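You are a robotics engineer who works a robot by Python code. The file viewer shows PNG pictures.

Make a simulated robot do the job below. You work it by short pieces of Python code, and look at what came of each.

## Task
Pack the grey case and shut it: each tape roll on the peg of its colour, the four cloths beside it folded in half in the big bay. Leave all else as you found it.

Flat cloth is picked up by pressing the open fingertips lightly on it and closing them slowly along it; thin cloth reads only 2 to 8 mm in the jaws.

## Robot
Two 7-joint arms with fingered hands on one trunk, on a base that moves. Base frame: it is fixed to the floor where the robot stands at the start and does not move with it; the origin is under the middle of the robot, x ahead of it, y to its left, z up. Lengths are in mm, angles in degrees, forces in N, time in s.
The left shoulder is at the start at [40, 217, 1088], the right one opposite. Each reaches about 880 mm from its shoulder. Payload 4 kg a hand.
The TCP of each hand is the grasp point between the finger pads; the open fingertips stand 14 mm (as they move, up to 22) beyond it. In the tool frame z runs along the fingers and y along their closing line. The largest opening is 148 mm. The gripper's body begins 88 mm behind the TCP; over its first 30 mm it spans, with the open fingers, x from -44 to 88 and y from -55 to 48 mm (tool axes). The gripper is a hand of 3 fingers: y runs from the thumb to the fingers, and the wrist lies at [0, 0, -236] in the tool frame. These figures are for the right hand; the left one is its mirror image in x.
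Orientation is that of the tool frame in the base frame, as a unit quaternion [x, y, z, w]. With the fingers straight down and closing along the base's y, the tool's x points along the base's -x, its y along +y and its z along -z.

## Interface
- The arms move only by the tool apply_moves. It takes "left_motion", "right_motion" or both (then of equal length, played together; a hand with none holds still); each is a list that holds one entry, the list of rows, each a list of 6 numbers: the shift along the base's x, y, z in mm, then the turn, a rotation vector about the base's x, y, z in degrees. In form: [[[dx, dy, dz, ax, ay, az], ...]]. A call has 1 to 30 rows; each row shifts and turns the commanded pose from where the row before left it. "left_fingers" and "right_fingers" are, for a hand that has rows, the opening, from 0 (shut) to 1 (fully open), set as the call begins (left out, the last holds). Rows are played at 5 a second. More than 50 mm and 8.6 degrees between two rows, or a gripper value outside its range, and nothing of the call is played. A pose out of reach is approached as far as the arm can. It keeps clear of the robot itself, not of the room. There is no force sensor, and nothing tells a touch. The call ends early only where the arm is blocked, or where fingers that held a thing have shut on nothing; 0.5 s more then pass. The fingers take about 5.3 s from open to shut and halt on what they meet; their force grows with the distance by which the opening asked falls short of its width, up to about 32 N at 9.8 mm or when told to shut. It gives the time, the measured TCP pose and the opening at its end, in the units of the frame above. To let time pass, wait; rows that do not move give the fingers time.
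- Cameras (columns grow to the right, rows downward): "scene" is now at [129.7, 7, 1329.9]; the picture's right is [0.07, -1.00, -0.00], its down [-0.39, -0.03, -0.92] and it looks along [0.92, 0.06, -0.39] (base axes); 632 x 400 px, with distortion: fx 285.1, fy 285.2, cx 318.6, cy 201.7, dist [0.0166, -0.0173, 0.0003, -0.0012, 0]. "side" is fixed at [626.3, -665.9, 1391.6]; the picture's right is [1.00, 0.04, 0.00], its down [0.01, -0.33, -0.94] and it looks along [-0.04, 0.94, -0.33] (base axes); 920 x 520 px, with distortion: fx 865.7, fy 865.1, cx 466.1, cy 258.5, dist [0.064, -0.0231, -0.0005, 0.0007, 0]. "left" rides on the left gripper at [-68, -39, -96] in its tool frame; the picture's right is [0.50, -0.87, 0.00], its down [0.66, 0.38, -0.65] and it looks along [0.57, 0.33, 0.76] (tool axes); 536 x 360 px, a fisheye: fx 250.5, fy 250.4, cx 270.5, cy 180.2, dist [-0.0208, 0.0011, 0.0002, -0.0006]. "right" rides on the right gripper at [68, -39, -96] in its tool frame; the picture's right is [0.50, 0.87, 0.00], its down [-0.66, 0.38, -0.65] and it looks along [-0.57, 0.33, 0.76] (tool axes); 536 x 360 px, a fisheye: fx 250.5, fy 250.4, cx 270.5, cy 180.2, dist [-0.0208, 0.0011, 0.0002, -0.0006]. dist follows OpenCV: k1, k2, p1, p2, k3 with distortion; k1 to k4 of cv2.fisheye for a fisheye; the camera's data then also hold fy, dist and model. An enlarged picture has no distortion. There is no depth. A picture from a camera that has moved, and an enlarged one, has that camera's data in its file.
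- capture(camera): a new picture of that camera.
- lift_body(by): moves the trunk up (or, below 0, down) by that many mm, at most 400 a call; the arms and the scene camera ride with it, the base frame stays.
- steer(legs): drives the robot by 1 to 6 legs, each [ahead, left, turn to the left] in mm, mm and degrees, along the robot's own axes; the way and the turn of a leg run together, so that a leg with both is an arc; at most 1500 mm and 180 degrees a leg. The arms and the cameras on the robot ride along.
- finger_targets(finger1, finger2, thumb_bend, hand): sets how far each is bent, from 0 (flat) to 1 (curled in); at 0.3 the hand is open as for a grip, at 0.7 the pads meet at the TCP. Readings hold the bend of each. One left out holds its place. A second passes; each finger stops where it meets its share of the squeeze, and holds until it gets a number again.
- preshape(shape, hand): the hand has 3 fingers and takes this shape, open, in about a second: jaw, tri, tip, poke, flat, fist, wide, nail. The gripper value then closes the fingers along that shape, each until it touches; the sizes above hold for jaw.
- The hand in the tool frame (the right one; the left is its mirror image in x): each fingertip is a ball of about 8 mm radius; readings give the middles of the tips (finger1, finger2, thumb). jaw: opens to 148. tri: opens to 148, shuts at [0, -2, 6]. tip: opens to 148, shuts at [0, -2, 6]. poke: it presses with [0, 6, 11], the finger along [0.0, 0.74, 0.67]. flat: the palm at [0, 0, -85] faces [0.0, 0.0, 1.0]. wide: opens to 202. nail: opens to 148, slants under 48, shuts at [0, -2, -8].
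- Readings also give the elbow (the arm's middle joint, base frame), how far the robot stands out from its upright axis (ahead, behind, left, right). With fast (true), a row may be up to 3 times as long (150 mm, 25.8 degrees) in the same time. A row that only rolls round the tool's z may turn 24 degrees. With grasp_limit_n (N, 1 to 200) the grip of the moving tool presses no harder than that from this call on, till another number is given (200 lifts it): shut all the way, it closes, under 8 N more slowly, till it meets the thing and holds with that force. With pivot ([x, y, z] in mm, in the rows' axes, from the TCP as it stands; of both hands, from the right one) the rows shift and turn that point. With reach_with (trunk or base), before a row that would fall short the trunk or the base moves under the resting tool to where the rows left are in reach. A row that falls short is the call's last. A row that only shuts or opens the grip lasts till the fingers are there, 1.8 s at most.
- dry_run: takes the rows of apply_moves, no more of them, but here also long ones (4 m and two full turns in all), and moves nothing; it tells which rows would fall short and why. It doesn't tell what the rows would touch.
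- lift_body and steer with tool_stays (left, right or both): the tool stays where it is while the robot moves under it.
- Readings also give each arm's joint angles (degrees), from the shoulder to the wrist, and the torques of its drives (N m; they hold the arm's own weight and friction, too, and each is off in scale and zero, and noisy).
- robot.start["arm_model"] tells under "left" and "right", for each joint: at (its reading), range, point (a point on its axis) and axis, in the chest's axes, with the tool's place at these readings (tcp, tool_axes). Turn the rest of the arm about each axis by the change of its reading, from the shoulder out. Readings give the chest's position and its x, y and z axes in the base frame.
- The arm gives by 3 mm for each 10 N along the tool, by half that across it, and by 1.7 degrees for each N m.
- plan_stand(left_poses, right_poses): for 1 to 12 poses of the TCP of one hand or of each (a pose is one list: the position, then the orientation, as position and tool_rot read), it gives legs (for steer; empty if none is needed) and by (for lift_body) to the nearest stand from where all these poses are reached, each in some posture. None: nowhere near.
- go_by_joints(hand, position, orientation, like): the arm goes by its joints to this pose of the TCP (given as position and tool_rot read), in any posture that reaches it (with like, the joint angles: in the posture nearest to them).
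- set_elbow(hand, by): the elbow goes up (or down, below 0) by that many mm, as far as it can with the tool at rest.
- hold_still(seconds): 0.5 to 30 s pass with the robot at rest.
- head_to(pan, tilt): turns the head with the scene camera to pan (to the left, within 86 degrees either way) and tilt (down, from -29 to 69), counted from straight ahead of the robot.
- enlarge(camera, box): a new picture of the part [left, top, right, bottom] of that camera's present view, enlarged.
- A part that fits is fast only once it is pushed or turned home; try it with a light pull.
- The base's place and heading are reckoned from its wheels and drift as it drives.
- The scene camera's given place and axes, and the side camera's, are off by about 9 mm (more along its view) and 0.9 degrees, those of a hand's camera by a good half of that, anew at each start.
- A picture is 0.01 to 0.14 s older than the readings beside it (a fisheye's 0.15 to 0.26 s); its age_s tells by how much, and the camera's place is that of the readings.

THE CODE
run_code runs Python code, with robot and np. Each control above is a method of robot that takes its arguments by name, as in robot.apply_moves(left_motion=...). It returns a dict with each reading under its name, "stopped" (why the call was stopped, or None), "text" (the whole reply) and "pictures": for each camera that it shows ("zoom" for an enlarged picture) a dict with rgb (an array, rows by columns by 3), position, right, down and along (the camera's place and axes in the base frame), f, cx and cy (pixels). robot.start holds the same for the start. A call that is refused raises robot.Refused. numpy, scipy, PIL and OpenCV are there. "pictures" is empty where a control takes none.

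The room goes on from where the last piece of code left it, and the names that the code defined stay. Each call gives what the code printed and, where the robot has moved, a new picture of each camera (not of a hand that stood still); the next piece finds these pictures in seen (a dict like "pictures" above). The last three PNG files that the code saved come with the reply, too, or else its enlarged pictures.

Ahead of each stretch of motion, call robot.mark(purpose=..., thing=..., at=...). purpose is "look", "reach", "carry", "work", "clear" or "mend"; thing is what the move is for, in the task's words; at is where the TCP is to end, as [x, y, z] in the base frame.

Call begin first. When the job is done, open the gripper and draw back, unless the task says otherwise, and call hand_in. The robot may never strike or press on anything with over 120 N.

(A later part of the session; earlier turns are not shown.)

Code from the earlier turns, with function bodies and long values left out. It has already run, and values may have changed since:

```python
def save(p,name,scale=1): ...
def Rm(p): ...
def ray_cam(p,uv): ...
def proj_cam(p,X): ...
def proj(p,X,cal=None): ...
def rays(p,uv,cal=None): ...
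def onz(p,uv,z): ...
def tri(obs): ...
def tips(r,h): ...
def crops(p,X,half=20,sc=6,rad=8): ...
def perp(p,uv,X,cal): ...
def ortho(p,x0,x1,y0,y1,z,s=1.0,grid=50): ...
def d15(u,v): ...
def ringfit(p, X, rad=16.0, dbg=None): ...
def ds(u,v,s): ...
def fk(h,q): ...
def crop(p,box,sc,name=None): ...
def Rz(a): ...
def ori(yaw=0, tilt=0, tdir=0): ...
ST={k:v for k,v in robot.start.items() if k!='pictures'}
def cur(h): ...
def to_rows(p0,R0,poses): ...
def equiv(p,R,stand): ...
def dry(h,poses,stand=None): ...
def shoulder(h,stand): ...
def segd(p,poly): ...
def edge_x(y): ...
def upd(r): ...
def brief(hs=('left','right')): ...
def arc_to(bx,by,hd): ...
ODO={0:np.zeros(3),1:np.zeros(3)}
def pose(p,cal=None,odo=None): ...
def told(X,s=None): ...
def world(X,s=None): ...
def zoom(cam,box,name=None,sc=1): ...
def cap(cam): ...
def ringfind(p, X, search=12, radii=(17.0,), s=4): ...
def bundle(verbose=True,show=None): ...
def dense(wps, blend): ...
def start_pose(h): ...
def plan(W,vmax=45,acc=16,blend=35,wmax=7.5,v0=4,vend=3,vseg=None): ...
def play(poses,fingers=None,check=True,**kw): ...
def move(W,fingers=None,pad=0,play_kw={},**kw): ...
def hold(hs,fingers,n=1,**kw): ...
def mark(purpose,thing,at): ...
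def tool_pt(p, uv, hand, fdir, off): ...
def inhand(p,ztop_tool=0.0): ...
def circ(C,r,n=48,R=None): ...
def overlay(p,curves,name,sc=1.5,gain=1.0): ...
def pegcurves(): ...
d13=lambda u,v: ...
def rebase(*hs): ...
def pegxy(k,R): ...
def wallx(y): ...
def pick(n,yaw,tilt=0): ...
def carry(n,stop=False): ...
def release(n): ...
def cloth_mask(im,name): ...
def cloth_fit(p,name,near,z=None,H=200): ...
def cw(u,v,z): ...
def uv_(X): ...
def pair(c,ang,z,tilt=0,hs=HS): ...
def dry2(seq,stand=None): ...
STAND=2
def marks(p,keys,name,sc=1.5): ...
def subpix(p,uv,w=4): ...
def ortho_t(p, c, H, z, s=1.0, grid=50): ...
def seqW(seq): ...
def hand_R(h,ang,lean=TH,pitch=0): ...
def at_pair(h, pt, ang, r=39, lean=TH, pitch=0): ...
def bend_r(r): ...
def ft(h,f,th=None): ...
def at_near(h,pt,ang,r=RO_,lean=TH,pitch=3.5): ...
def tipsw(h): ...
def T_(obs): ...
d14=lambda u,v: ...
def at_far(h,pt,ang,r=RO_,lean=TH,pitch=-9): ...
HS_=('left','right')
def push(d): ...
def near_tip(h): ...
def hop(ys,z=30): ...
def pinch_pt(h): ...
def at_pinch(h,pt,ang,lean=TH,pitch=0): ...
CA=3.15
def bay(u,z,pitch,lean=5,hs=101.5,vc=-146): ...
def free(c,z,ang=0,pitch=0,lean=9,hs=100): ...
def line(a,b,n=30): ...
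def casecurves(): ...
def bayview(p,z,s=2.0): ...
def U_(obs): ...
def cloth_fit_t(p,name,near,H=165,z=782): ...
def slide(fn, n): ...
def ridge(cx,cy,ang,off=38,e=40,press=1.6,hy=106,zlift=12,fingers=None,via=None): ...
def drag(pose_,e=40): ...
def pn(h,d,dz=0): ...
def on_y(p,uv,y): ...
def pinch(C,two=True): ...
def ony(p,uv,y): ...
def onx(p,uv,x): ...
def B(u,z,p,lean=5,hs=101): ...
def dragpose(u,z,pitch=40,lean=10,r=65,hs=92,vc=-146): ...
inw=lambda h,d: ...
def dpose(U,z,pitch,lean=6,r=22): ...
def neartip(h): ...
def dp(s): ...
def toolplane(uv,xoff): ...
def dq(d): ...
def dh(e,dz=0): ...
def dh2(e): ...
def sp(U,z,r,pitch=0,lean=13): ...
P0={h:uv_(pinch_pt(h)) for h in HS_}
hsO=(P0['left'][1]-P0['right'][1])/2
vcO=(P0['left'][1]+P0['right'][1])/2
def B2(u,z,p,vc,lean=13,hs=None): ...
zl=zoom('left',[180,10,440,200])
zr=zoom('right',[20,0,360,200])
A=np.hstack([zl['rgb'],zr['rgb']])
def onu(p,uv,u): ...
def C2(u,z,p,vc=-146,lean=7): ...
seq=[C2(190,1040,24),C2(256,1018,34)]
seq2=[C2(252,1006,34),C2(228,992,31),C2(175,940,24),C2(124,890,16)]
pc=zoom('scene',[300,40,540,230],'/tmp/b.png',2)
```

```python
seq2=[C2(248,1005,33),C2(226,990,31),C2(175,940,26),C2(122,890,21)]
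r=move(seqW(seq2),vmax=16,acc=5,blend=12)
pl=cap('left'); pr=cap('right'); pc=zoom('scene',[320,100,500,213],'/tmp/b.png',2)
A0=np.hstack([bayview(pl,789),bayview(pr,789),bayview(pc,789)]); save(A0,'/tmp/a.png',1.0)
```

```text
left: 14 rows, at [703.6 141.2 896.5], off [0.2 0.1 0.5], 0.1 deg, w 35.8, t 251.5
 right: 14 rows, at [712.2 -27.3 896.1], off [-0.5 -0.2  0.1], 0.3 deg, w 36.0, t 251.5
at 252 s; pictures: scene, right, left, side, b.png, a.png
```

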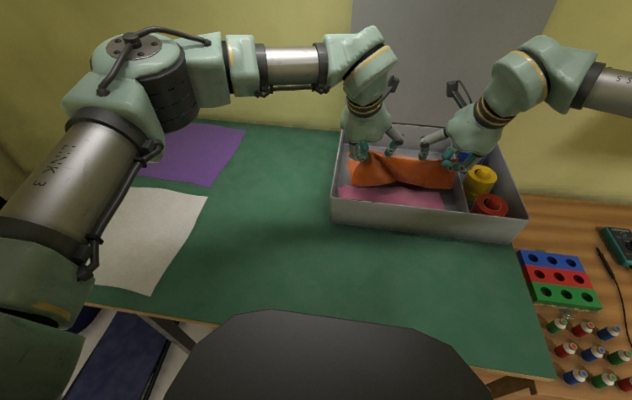

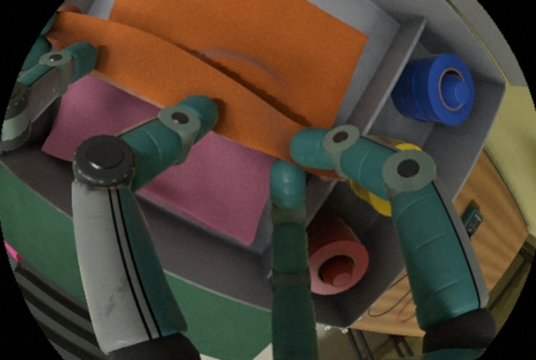

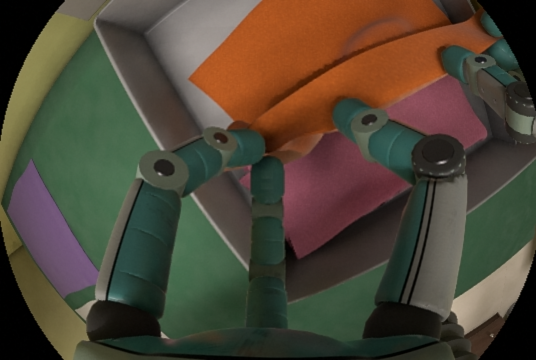

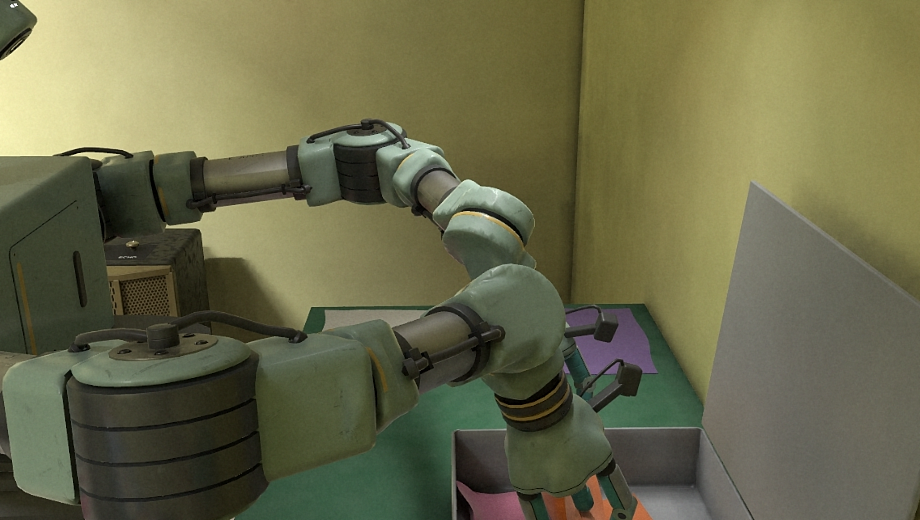

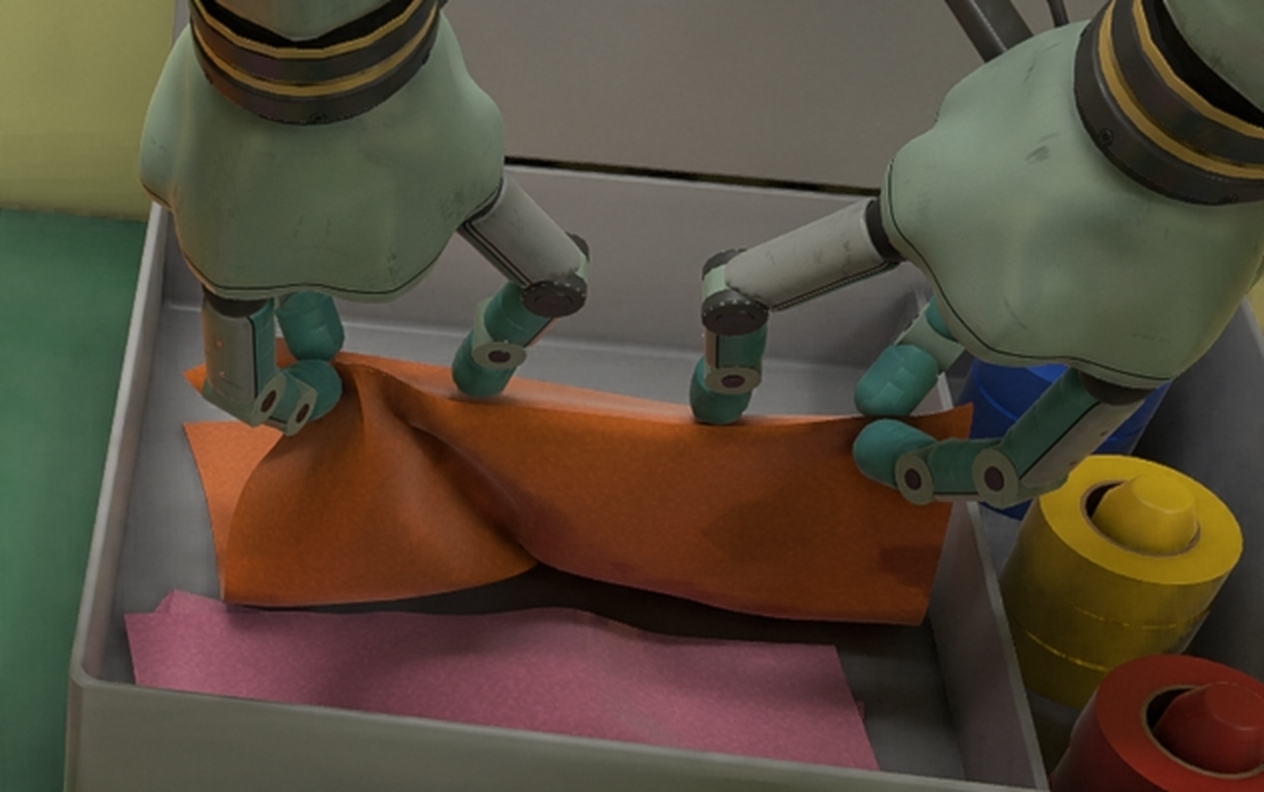

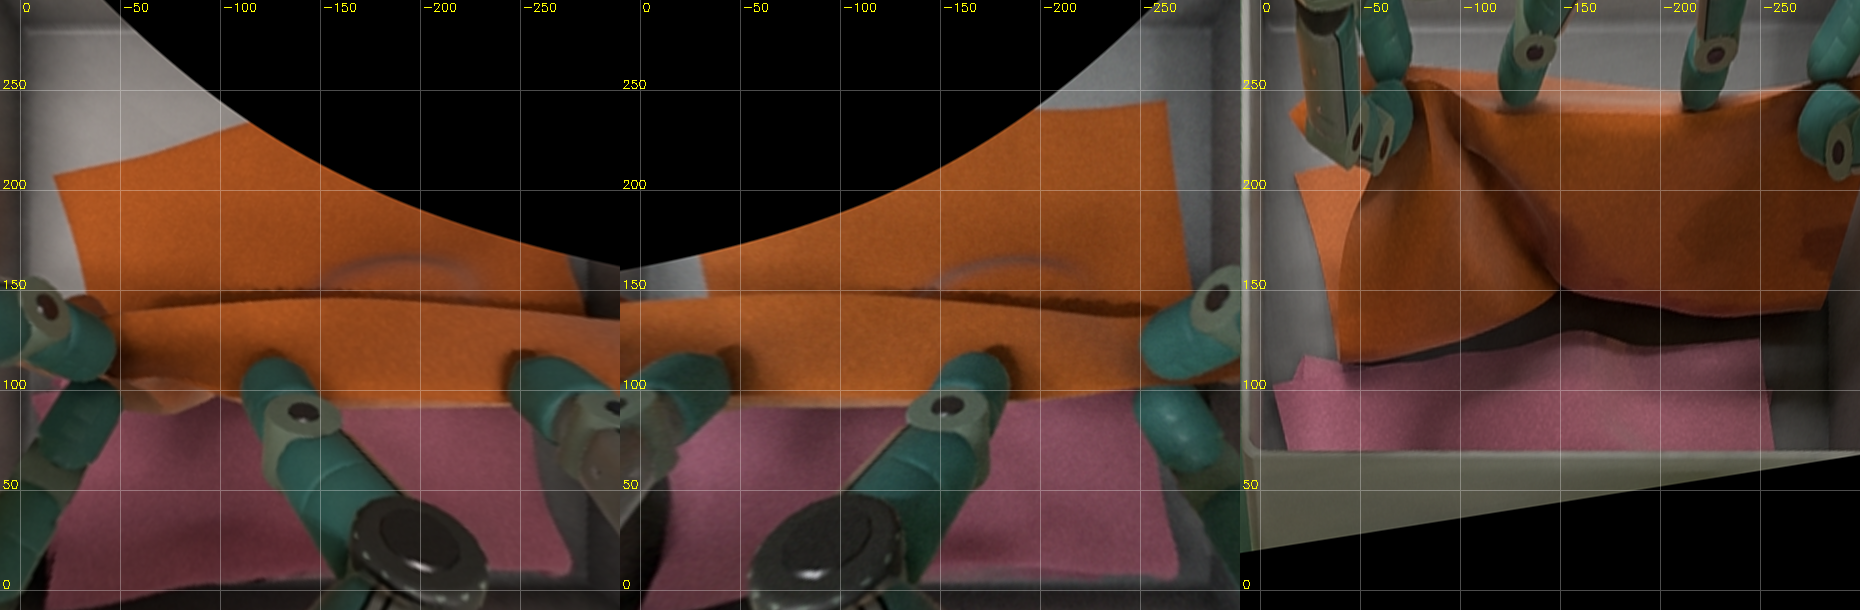

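```python
Ps={h:uv_(pinch_pt(h))[:2] for h in HS_}; Pe={'left':np.array([194.,-61.5]),'right':np.array([219.,-235.])}
print(Ps,np.linalg.norm(Pe['left']-Pe['right']))
def fo(f,z,p,lean=7):
    Q={h:Ps[h]+(Pe[h]-Ps[h])*f for h in HS_}; d=Q['left']-Q['right']; a=np.degrees(np.arctan2(-d[0],d[1]))
    return {h:at_pinch(h,cw(*Q[h],z),CA+a,lean,p) for h in HS_}
seq=[fo(0.42,876,22),fo(0.72,848,23),fo(0.93,821,24)]
print(dry2(seq+[fo(1,804,24)]))
mark('work','orange cloth',fo(1,804,24)['right'][0])
r=move(seqW(seq),vmax=13,acc=5,blend=14)
pl=cap('left'); pr=cap('right'); pc=zoom('scene',[320,120,500,233],'/tmp/b.png',2)
A0=np.hstack([bayview(pl,790),bayview(pr,790),bayview(pc,790)]); save(A0,'/tmp/a.png',1.0)
A=np.hstack([pl['rgb'],pr['rgb']]); save(A,'/tmp/c.png',1.7)
```

```text
{'left': array([122.   , -58.513]), 'right': array([ 122.   , -233.487])} 175.2918994135211
every row is in reach
 left: 11 rows, at [770.6 141.7 827.2], off [ 0.  -0.   0.3], 0.3 deg, w 35.8, t 254.2
 right: 11 rows, at [801.6 -24.3 826.4], off [-0.5 -0.3 -0.5], 0.4 deg, w 36.0, t 254.2
at 254 s; pictures: scene, right, left, side, b.png, a.png, c.png
```

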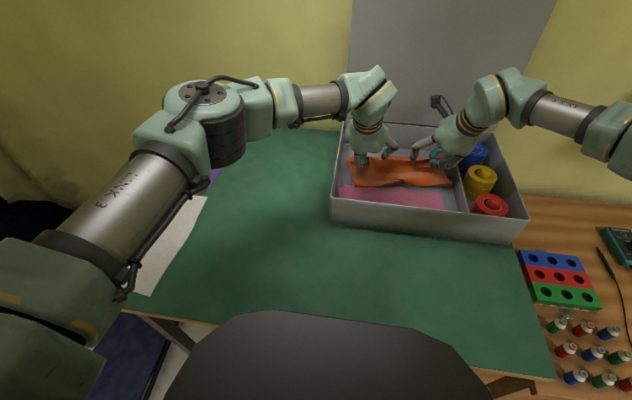

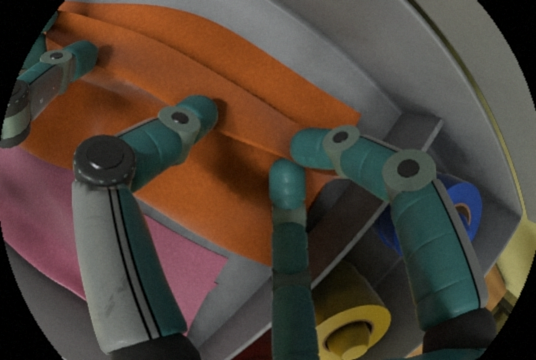

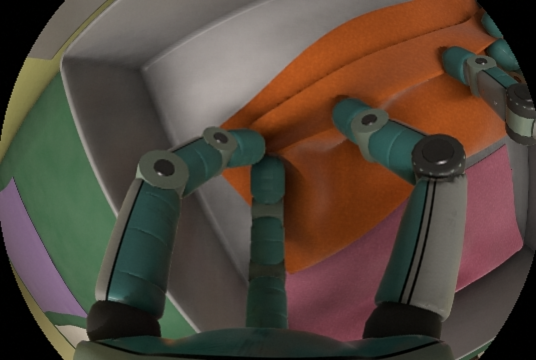

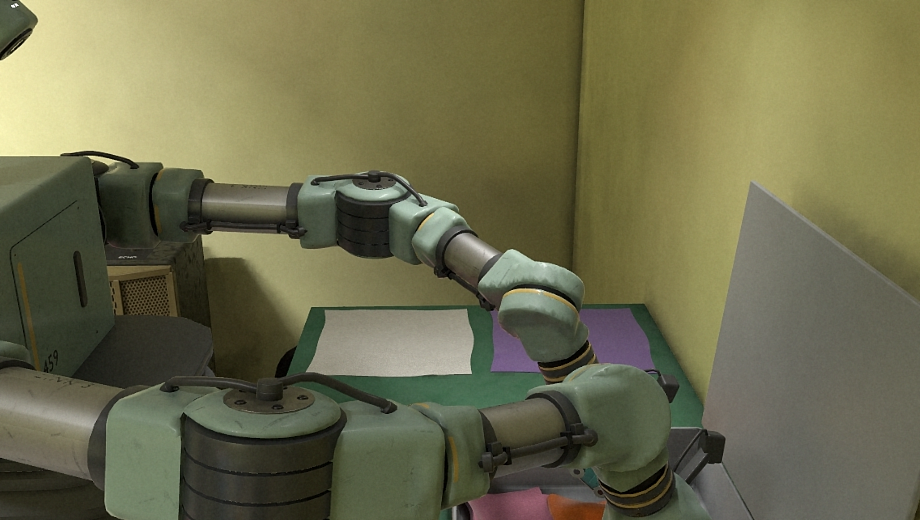

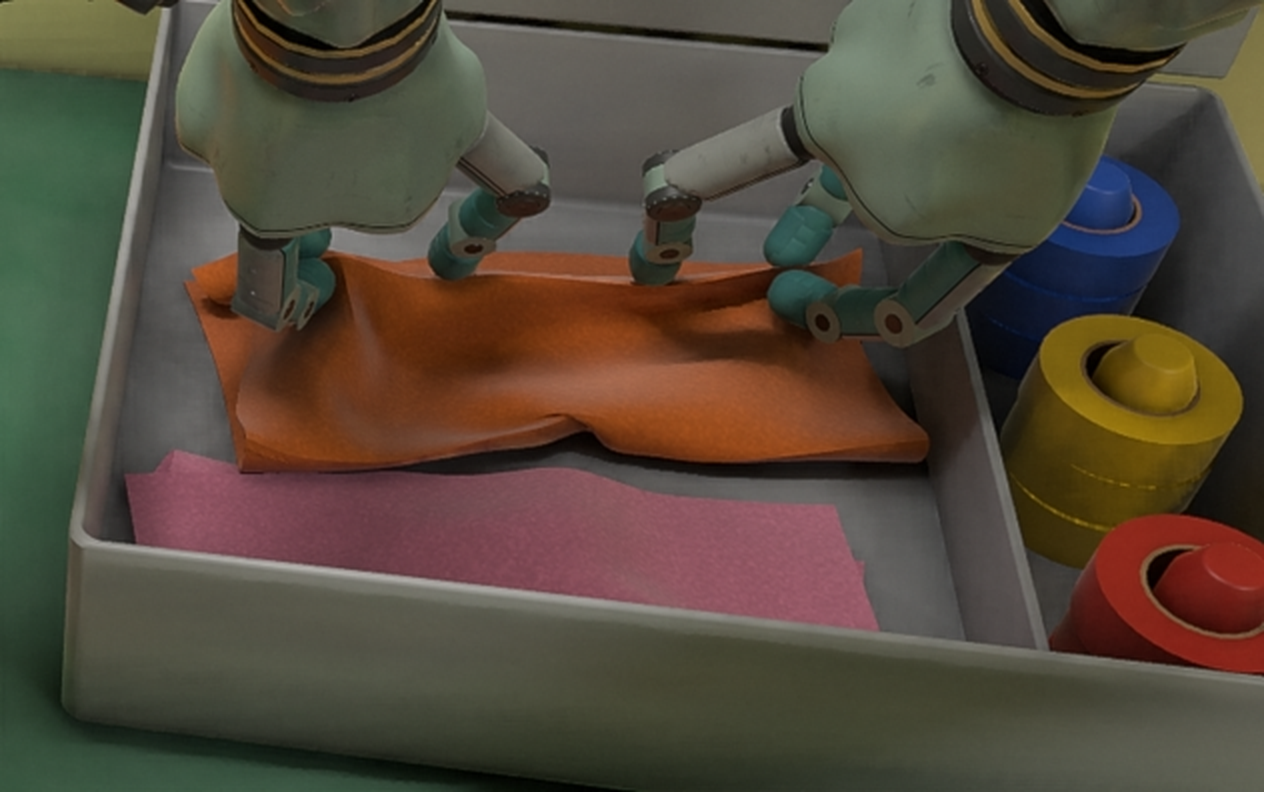

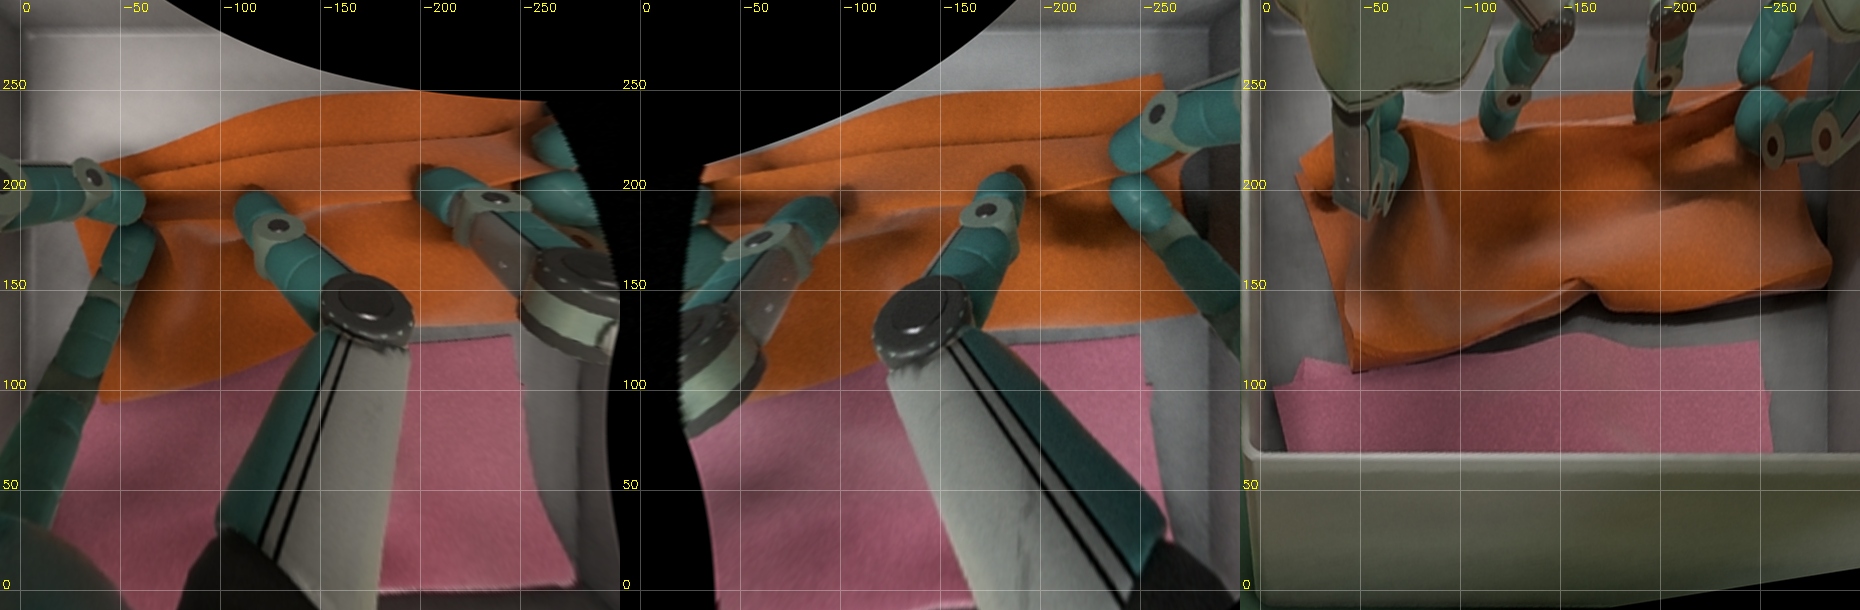

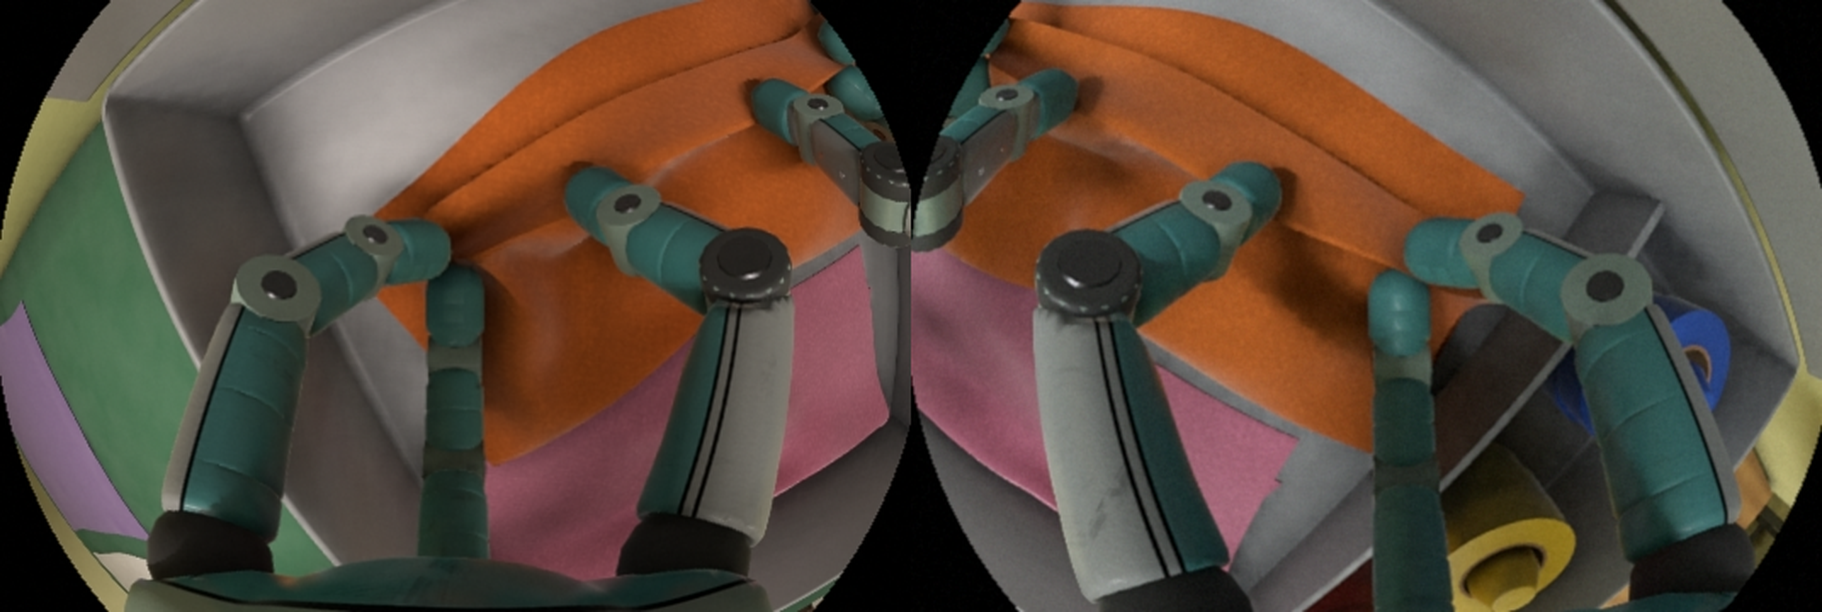

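```python
Pe={'left':np.array([198.,-61.]),'right':np.array([231.,-233.5])}
seq=[fo(1,807,24)]
print(dry2(seq))
r=move(seqW(seq),vmax=8,acc=4)
pl=cap('left'); pr=cap('right'); pc=zoom('scene',[320,120,500,233],'/tmp/b.png',2)
A0=np.hstack([bayview(pl,791),bayview(pr,791),bayview(pc,790)]); save(A0,'/tmp/a.png',1.0)
```

```text
every row is in reach
 left: 4 rows, at [780.1 142.6 813. ], off [0.3 0.2 0.1], 0.1 deg, w 35.8, t 255.5
 right: 4 rows, at [820.2 -21.5 812.4], off [-0.5  0.2 -0.5], 0.3 deg, w 36.0, t 255.5
at 256 s; pictures: scene, right, left, side, b.png, a.png
```

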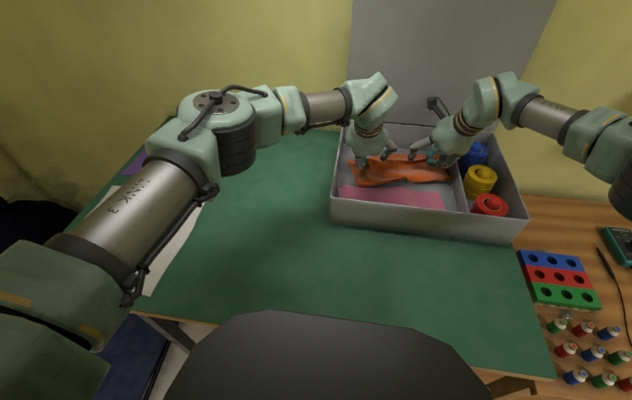

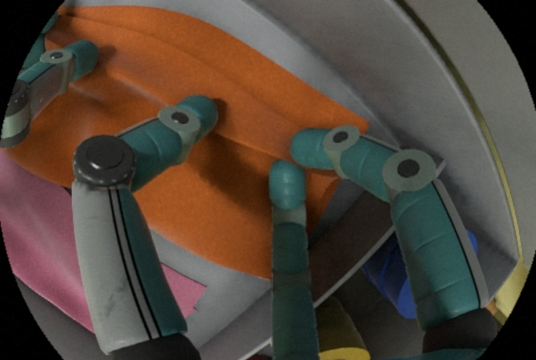

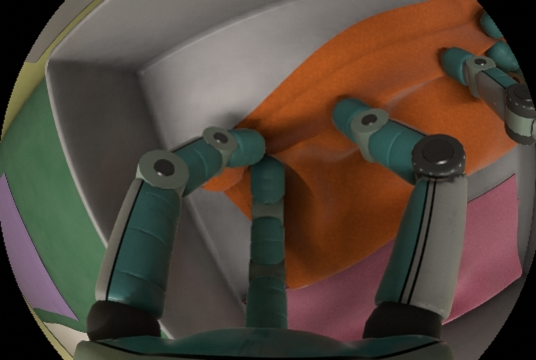

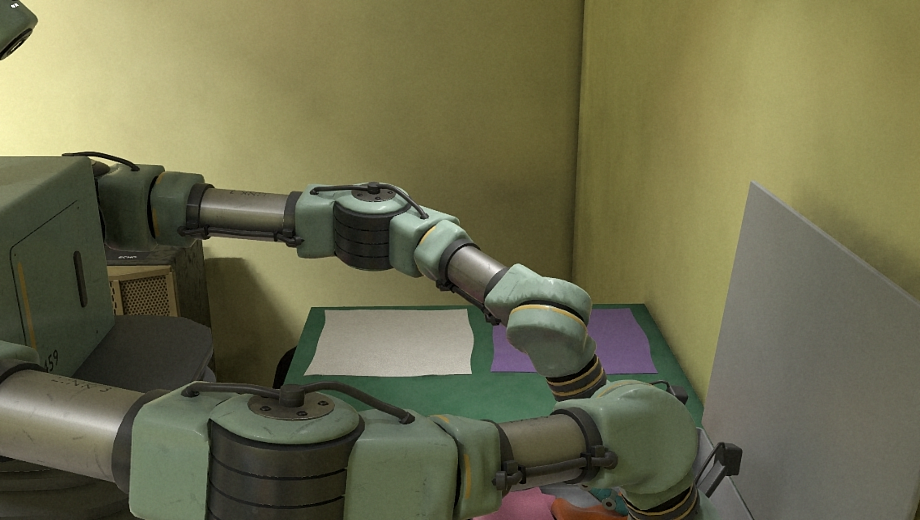

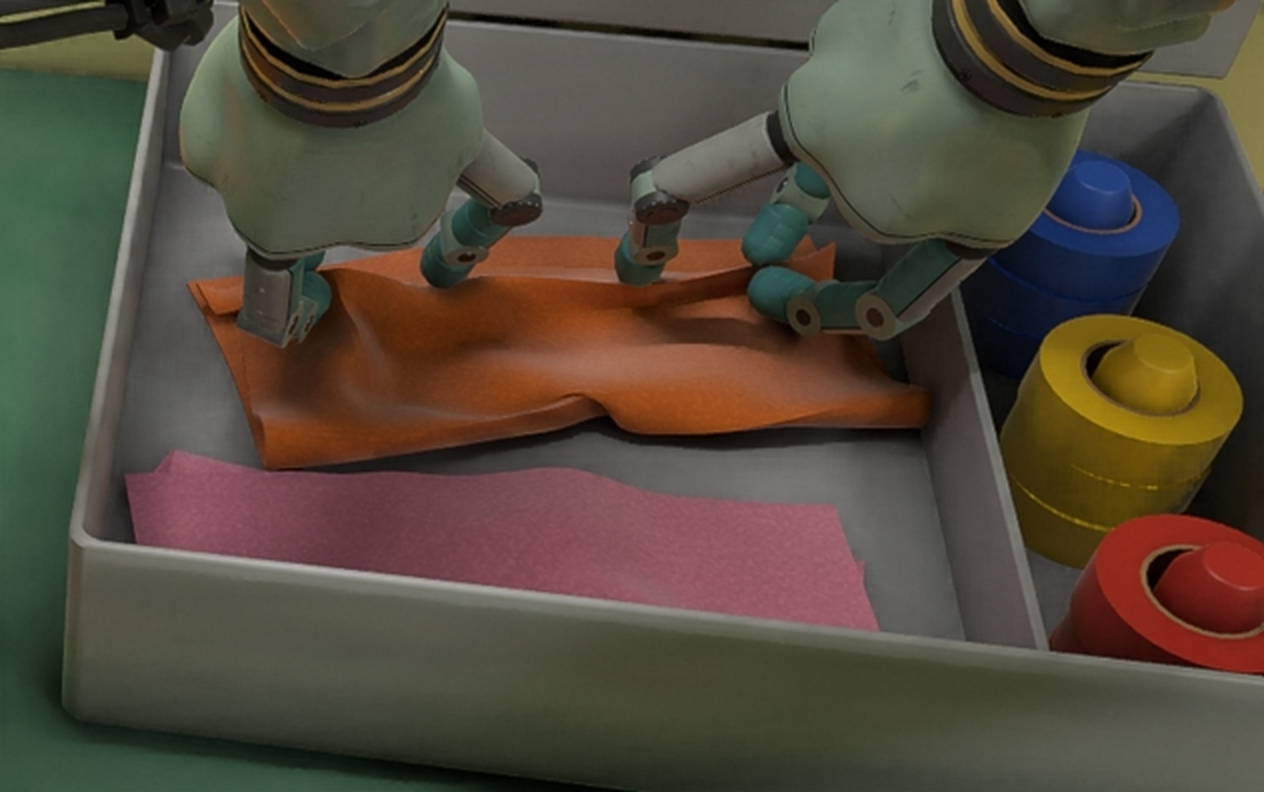

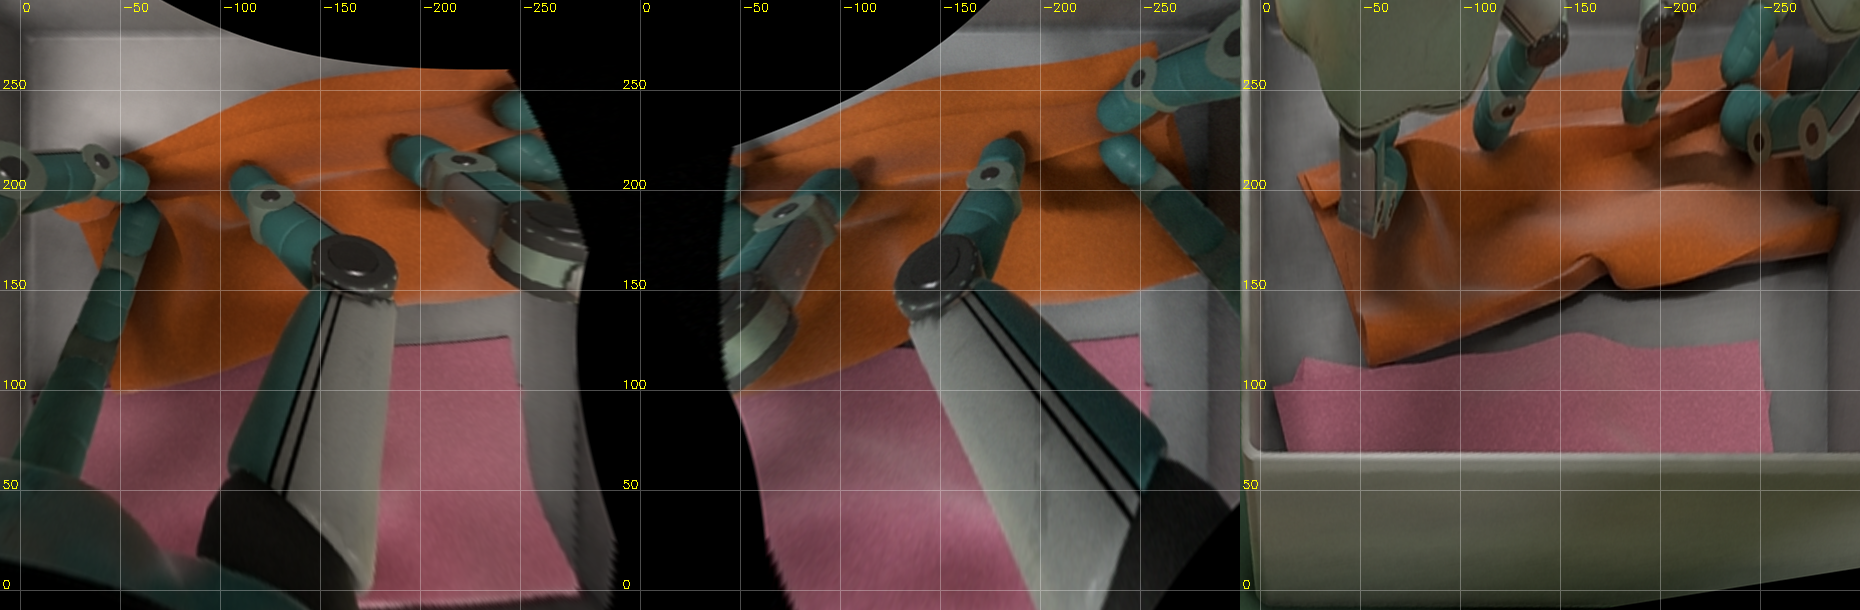

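```python
s0={h:start_pose(h) for h in HS_}
s1={h:(s0[h][0]+[-2,0,8],s0[h][1]) for h in HS_}
s2={h:(s0[h][0]+[-22,0,50],s0[h][1]) for h in HS_}
mark('clear','orange cloth',s2['right'][0])
L=plan(seqW([s1,s2]),vmax=16,acc=5,blend=5)
L={h:[s0[h],(s0[h][0]+[0,0,1],s0[h][1]),(s0[h][0]+[0,0,2],s0[h][1])]+L[h] for h in HS_}
r=play(L,{'left':36,'right':36})
pl=cap('left'); pr=cap('right'); pc=zoom('scene',[320,120,500,233],'/tmp/b.png',2)
A0=np.hstack([bayview(pl,791),bayview(pr,791),bayview(pc,790)]); save(A0,'/tmp/a.png',1.0)
A=np.hstack([pl['rgb'],pr['rgb']]); save(A,'/tmp/c.png',1.7)
```

```text
left: 9 rows, at [757.7 142.7 863. ], off [-0.1  0.3  0.1], 0.1 deg, w 36.4, t 258.4
 right: 9 rows, at [798.2 -22.2 861.8], off [-0.5 -0.5 -1.1], 0.3 deg, w 36.5, t 258.4
at 258 s; pictures: scene, right, left, side, b.png, a.png, c.png
```

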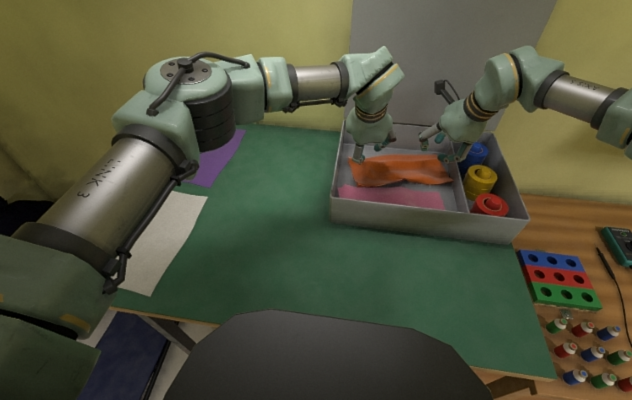

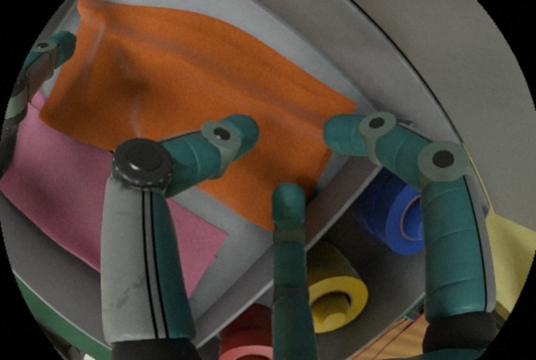

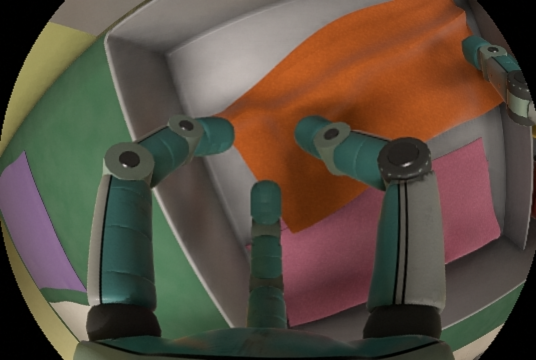

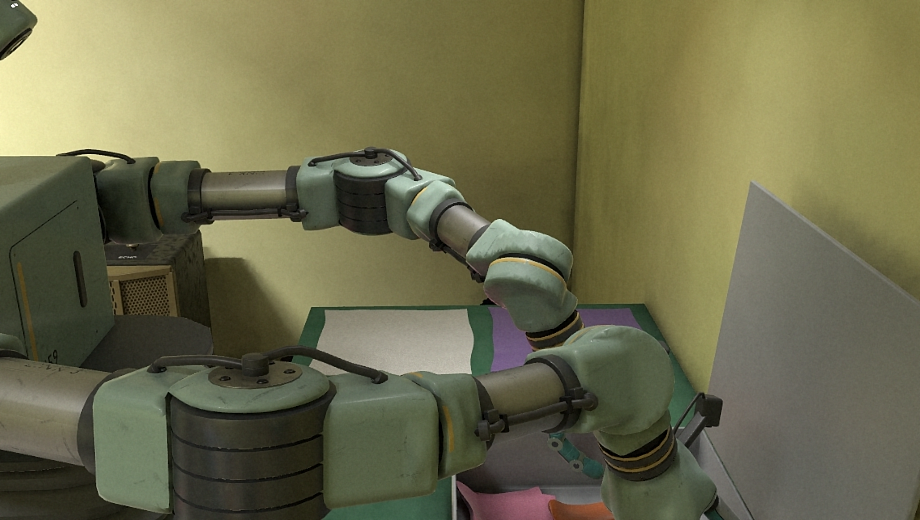

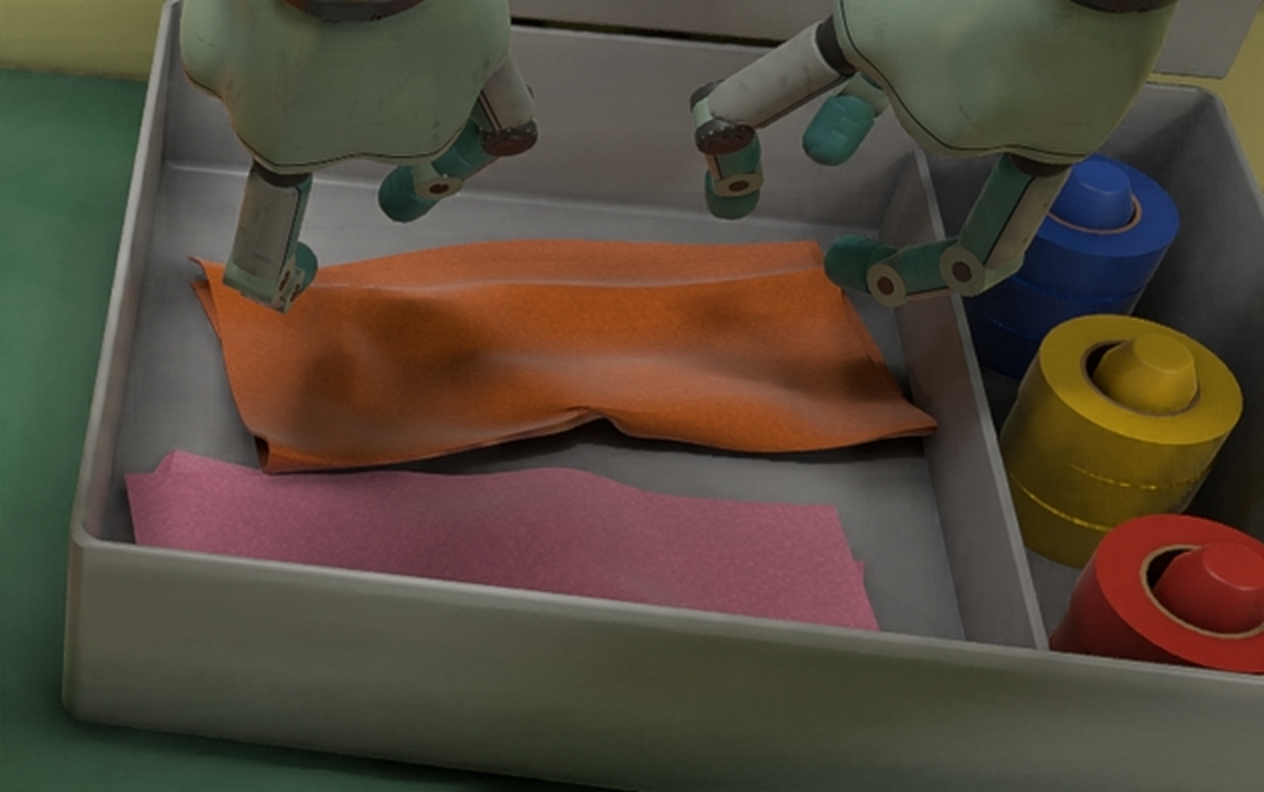

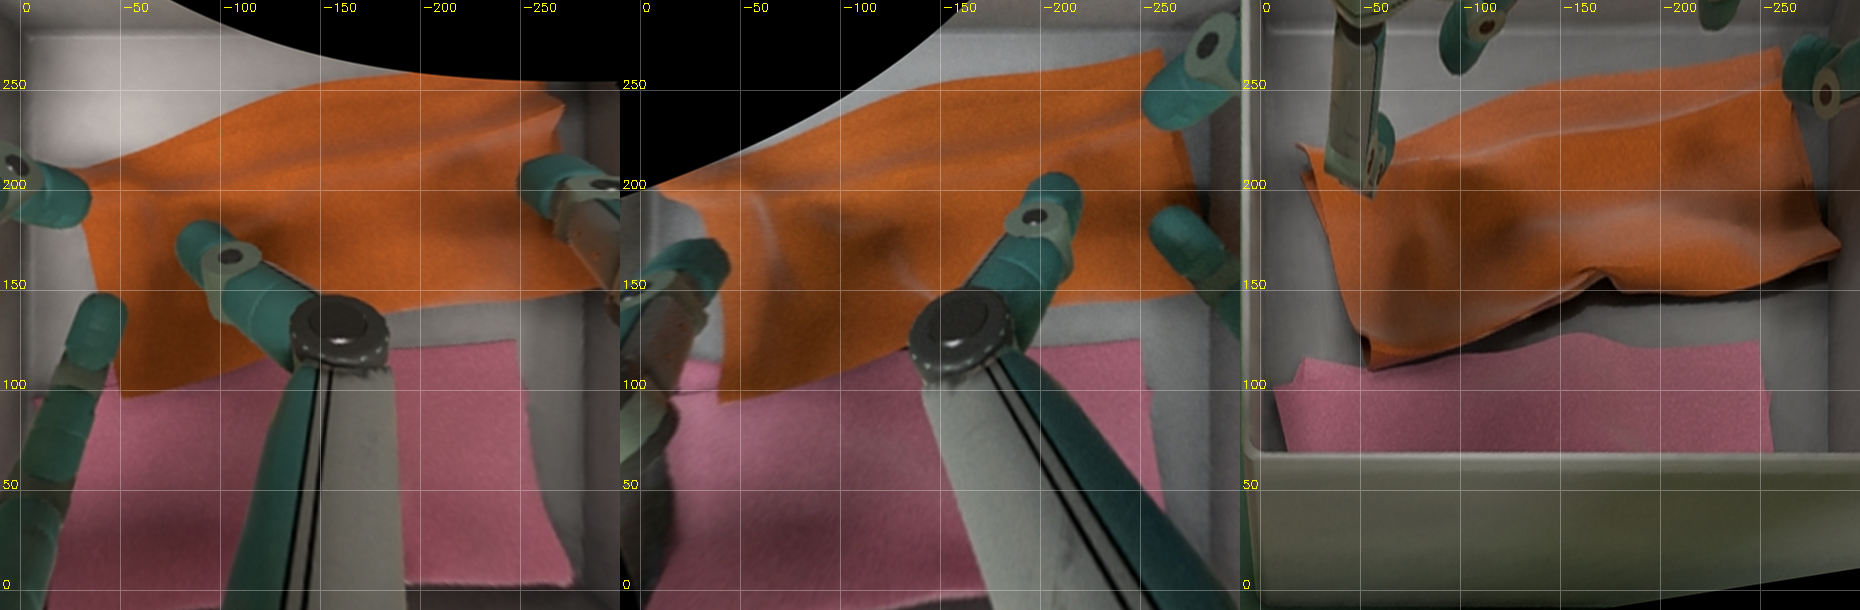

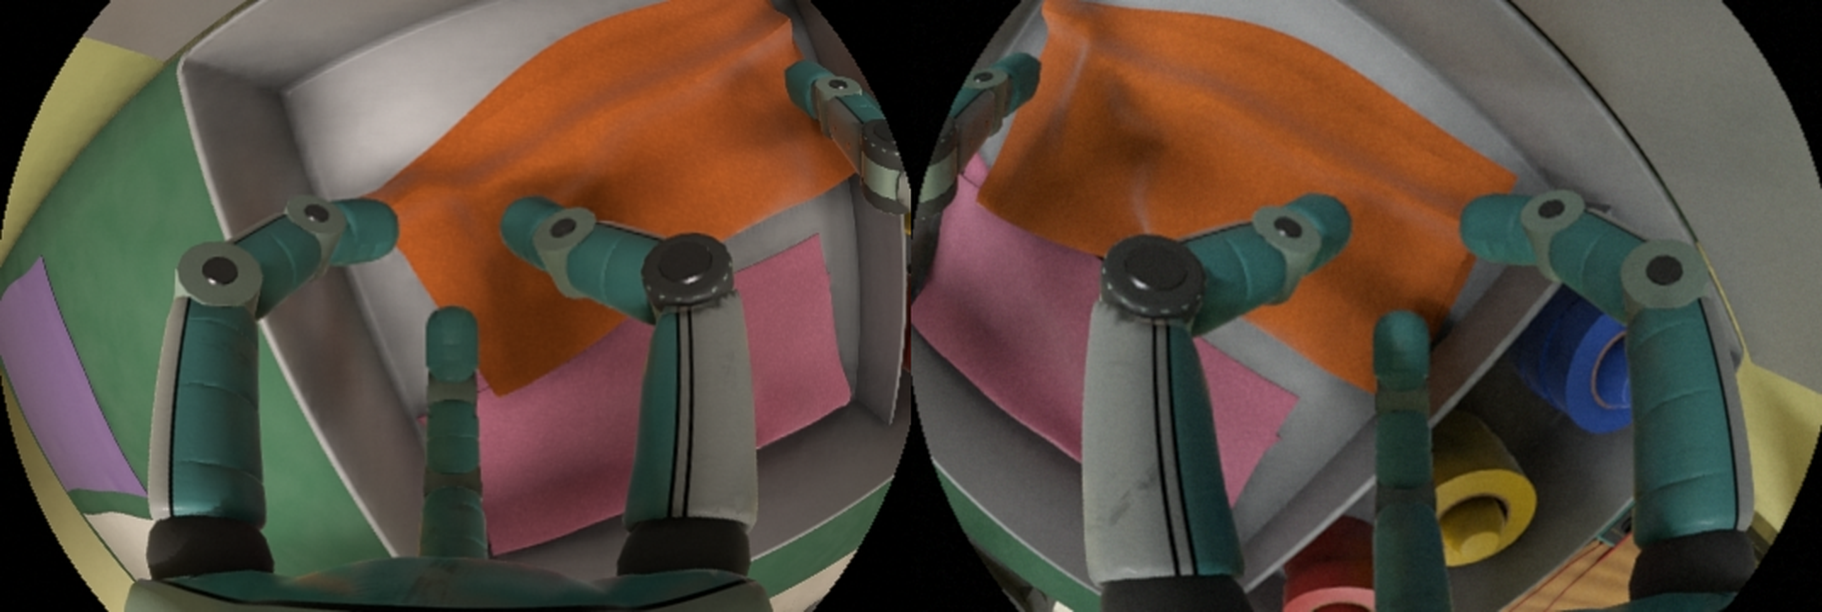

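```python
zw=zoom('side',[290,295,490,390],'/tmp/a.png',1.3)
def pp_(c,ang,z,r,lean=13,hs=102):
    e=Rz(ang).apply([0,1,0]); c=np.array([c[0],c[1],z],float)
    return {'left':at_pair('left',c+hs*e,ang,r,lean),'right':at_pair('right',c-hs*e,ang,r,lean)}
for cy,lean in [(611,13),(611,22),(560,13),(520,13),(480,13)]:
    seq=[pp_((600,150),3,930,30),pp_((480,350),3,900,30),pp_((470,cy),2,830,30,lean),pp_((470,cy),2,788,30,lean),pp_((470,cy),2,930,8,lean)]
    print(cy,lean,dry2(seq))
```

```text
611 13 right hand would fall short: row 3, 4, 5 (row 3: joint 2 at its end (1 is at the shoulder); short by 91.0 mm and 0.0 degrees; no clear posture reaches the last pose from here; it does with the base 0.0 mm ahead and 200.0 to the left and the trunk moved by 150.0; with reach_with the robot looks for a place from which the rows are
611 22 right hand would fall short: row 3, 4, 5 (row 3: joint 2 at its end (1 is at the shoulder); short by 60.0 mm and 2.0 degrees; no clear posture reaches the last pose from here; it does with the base 141.0 mm ahead and 141.0 to the left and the trunk moved by 150.0; with reach_with the robot looks for a place from which the rows a
560 13 right hand would fall short: row 3, 4, 5 (row 3: joint 2 at its end (1 is at the shoulder); short by 39.0 mm and 0.0 degrees; no clear posture reaches the last pose from here; it does with the base 141.0 mm ahead and 141.0 to the left and the trunk moved by 150.0; with reach_with the robot looks for a place from which the rows a
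520 13 every row is in reach
480 13 every row is in reach
at 258 s; pictures: scene, side, a.png
```

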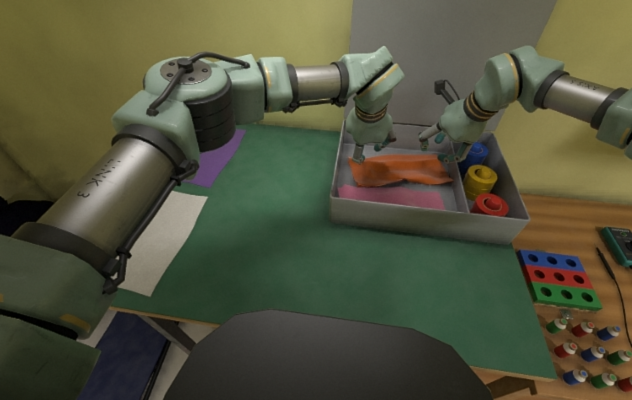

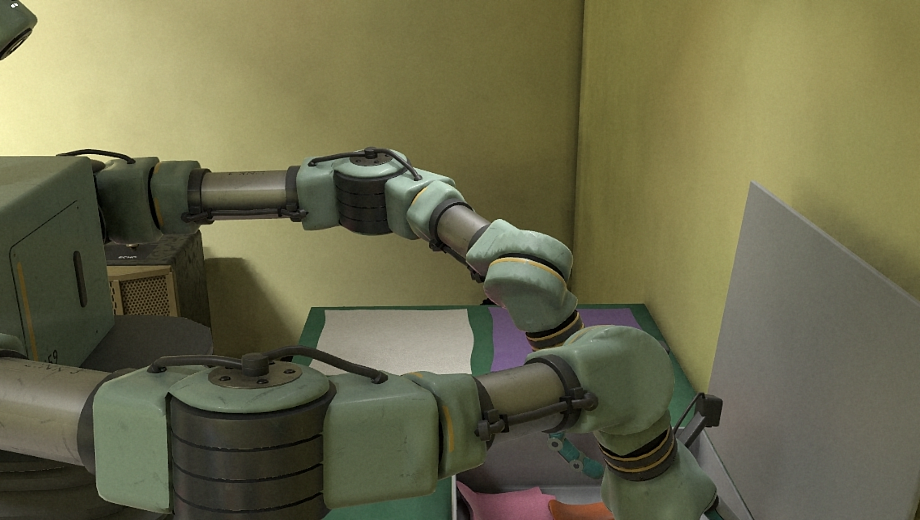

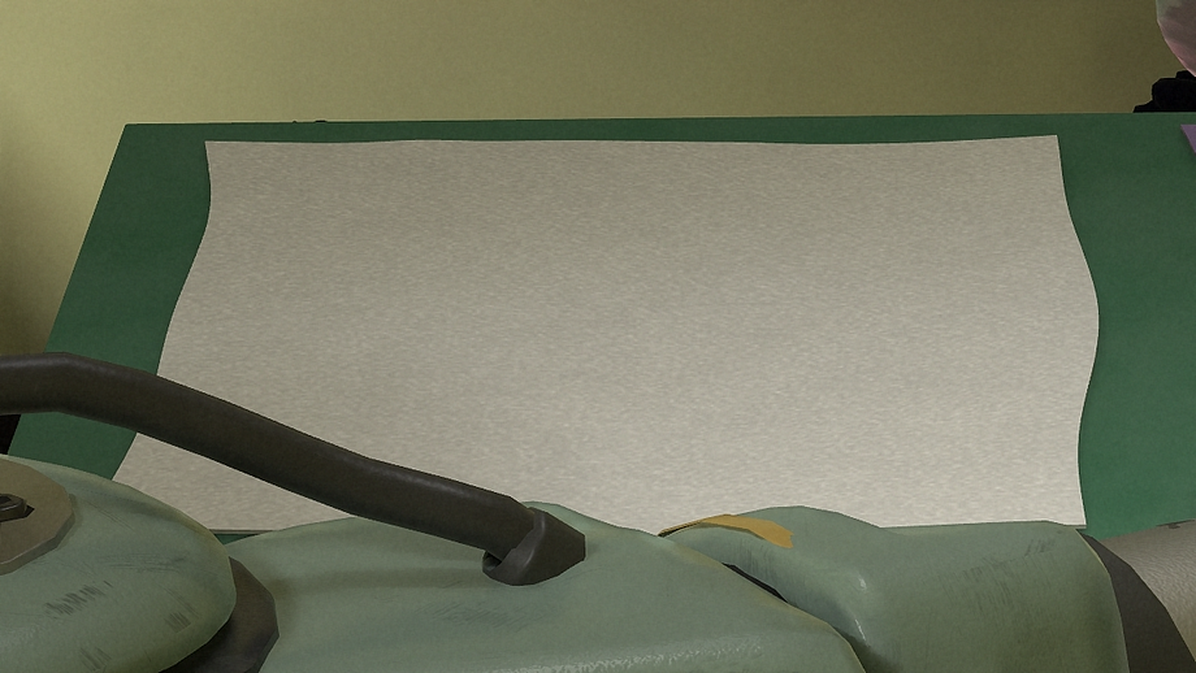

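```python
CLOTH='white'
def lead(pt,yaw,tdir,tilt=2.5,pitchR=None):
    # left hand fully open: the middle between thumb and finger2 tips at pt
    R=ori(yaw,tilt,tdir); return np.array(pt,float)-R.apply([35.5,-20.5,6]),R
Wd=lambda s,dz=0: lead([472+6*s,506.5-210*s,787.6+dz],62,92)
print([ (Wd(0)[0]+Wd(0)[1].apply(t)).round(1) for t in ([-71,41,6],[71,41,6],[0,-82,6])])
sl=start_pose('left'); sr=start_pose('right')
rw=at_pair('right',(490,150,885),2.5,46,13)
WL=[(sl[0]+[-45,15,60],sl[1]),(np.array([560,400,905.]),ori(35,4,-20)),Wd(0,45),Wd(0,8)]
WR=[(sr[0]+[-45,0,60],sr[1]),(np.array([600,60,925.]),hand_R('right',5,10,10)),(rw[0]+[12,-10,8],rw[1]),rw]
print(dry2([{'left':a,'right':b} for a,b in zip(WL+[Wd(0),Wd(1)],WR+[rw,rw])]))
mark('reach','white cloth',Wd(0)[0])
r=move({'left':WL,'right':WR},{'left':148,'right':76},vmax=42,acc=10,vseg=[26,42,42,14],blend=[25,60,20])
print(tipsw('left').round(1),ST['left_width'])
```

```text
[array([467.7, 629.3, 793. ]), array([401. , 504. , 787.6]), array([543. , 509. , 787.6])]
every row is in reach
 left: 19 rows, at [470.8 547.6 803.9], off [0.2 0.4 0.5], 0.5 deg, w 146.5, t 263.5
 right: 19 rows, at [489.2 171.  895.7], off [ 0.1 -0.  -0.3], 0.4 deg, w 76.0, t 263.5
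[[467.1 629.7 802.6]
 [400.6 505.  797.8]
 [543.9 509.  795.8]] 146.5
at 264 s; pictures: scene, right, left, side
```

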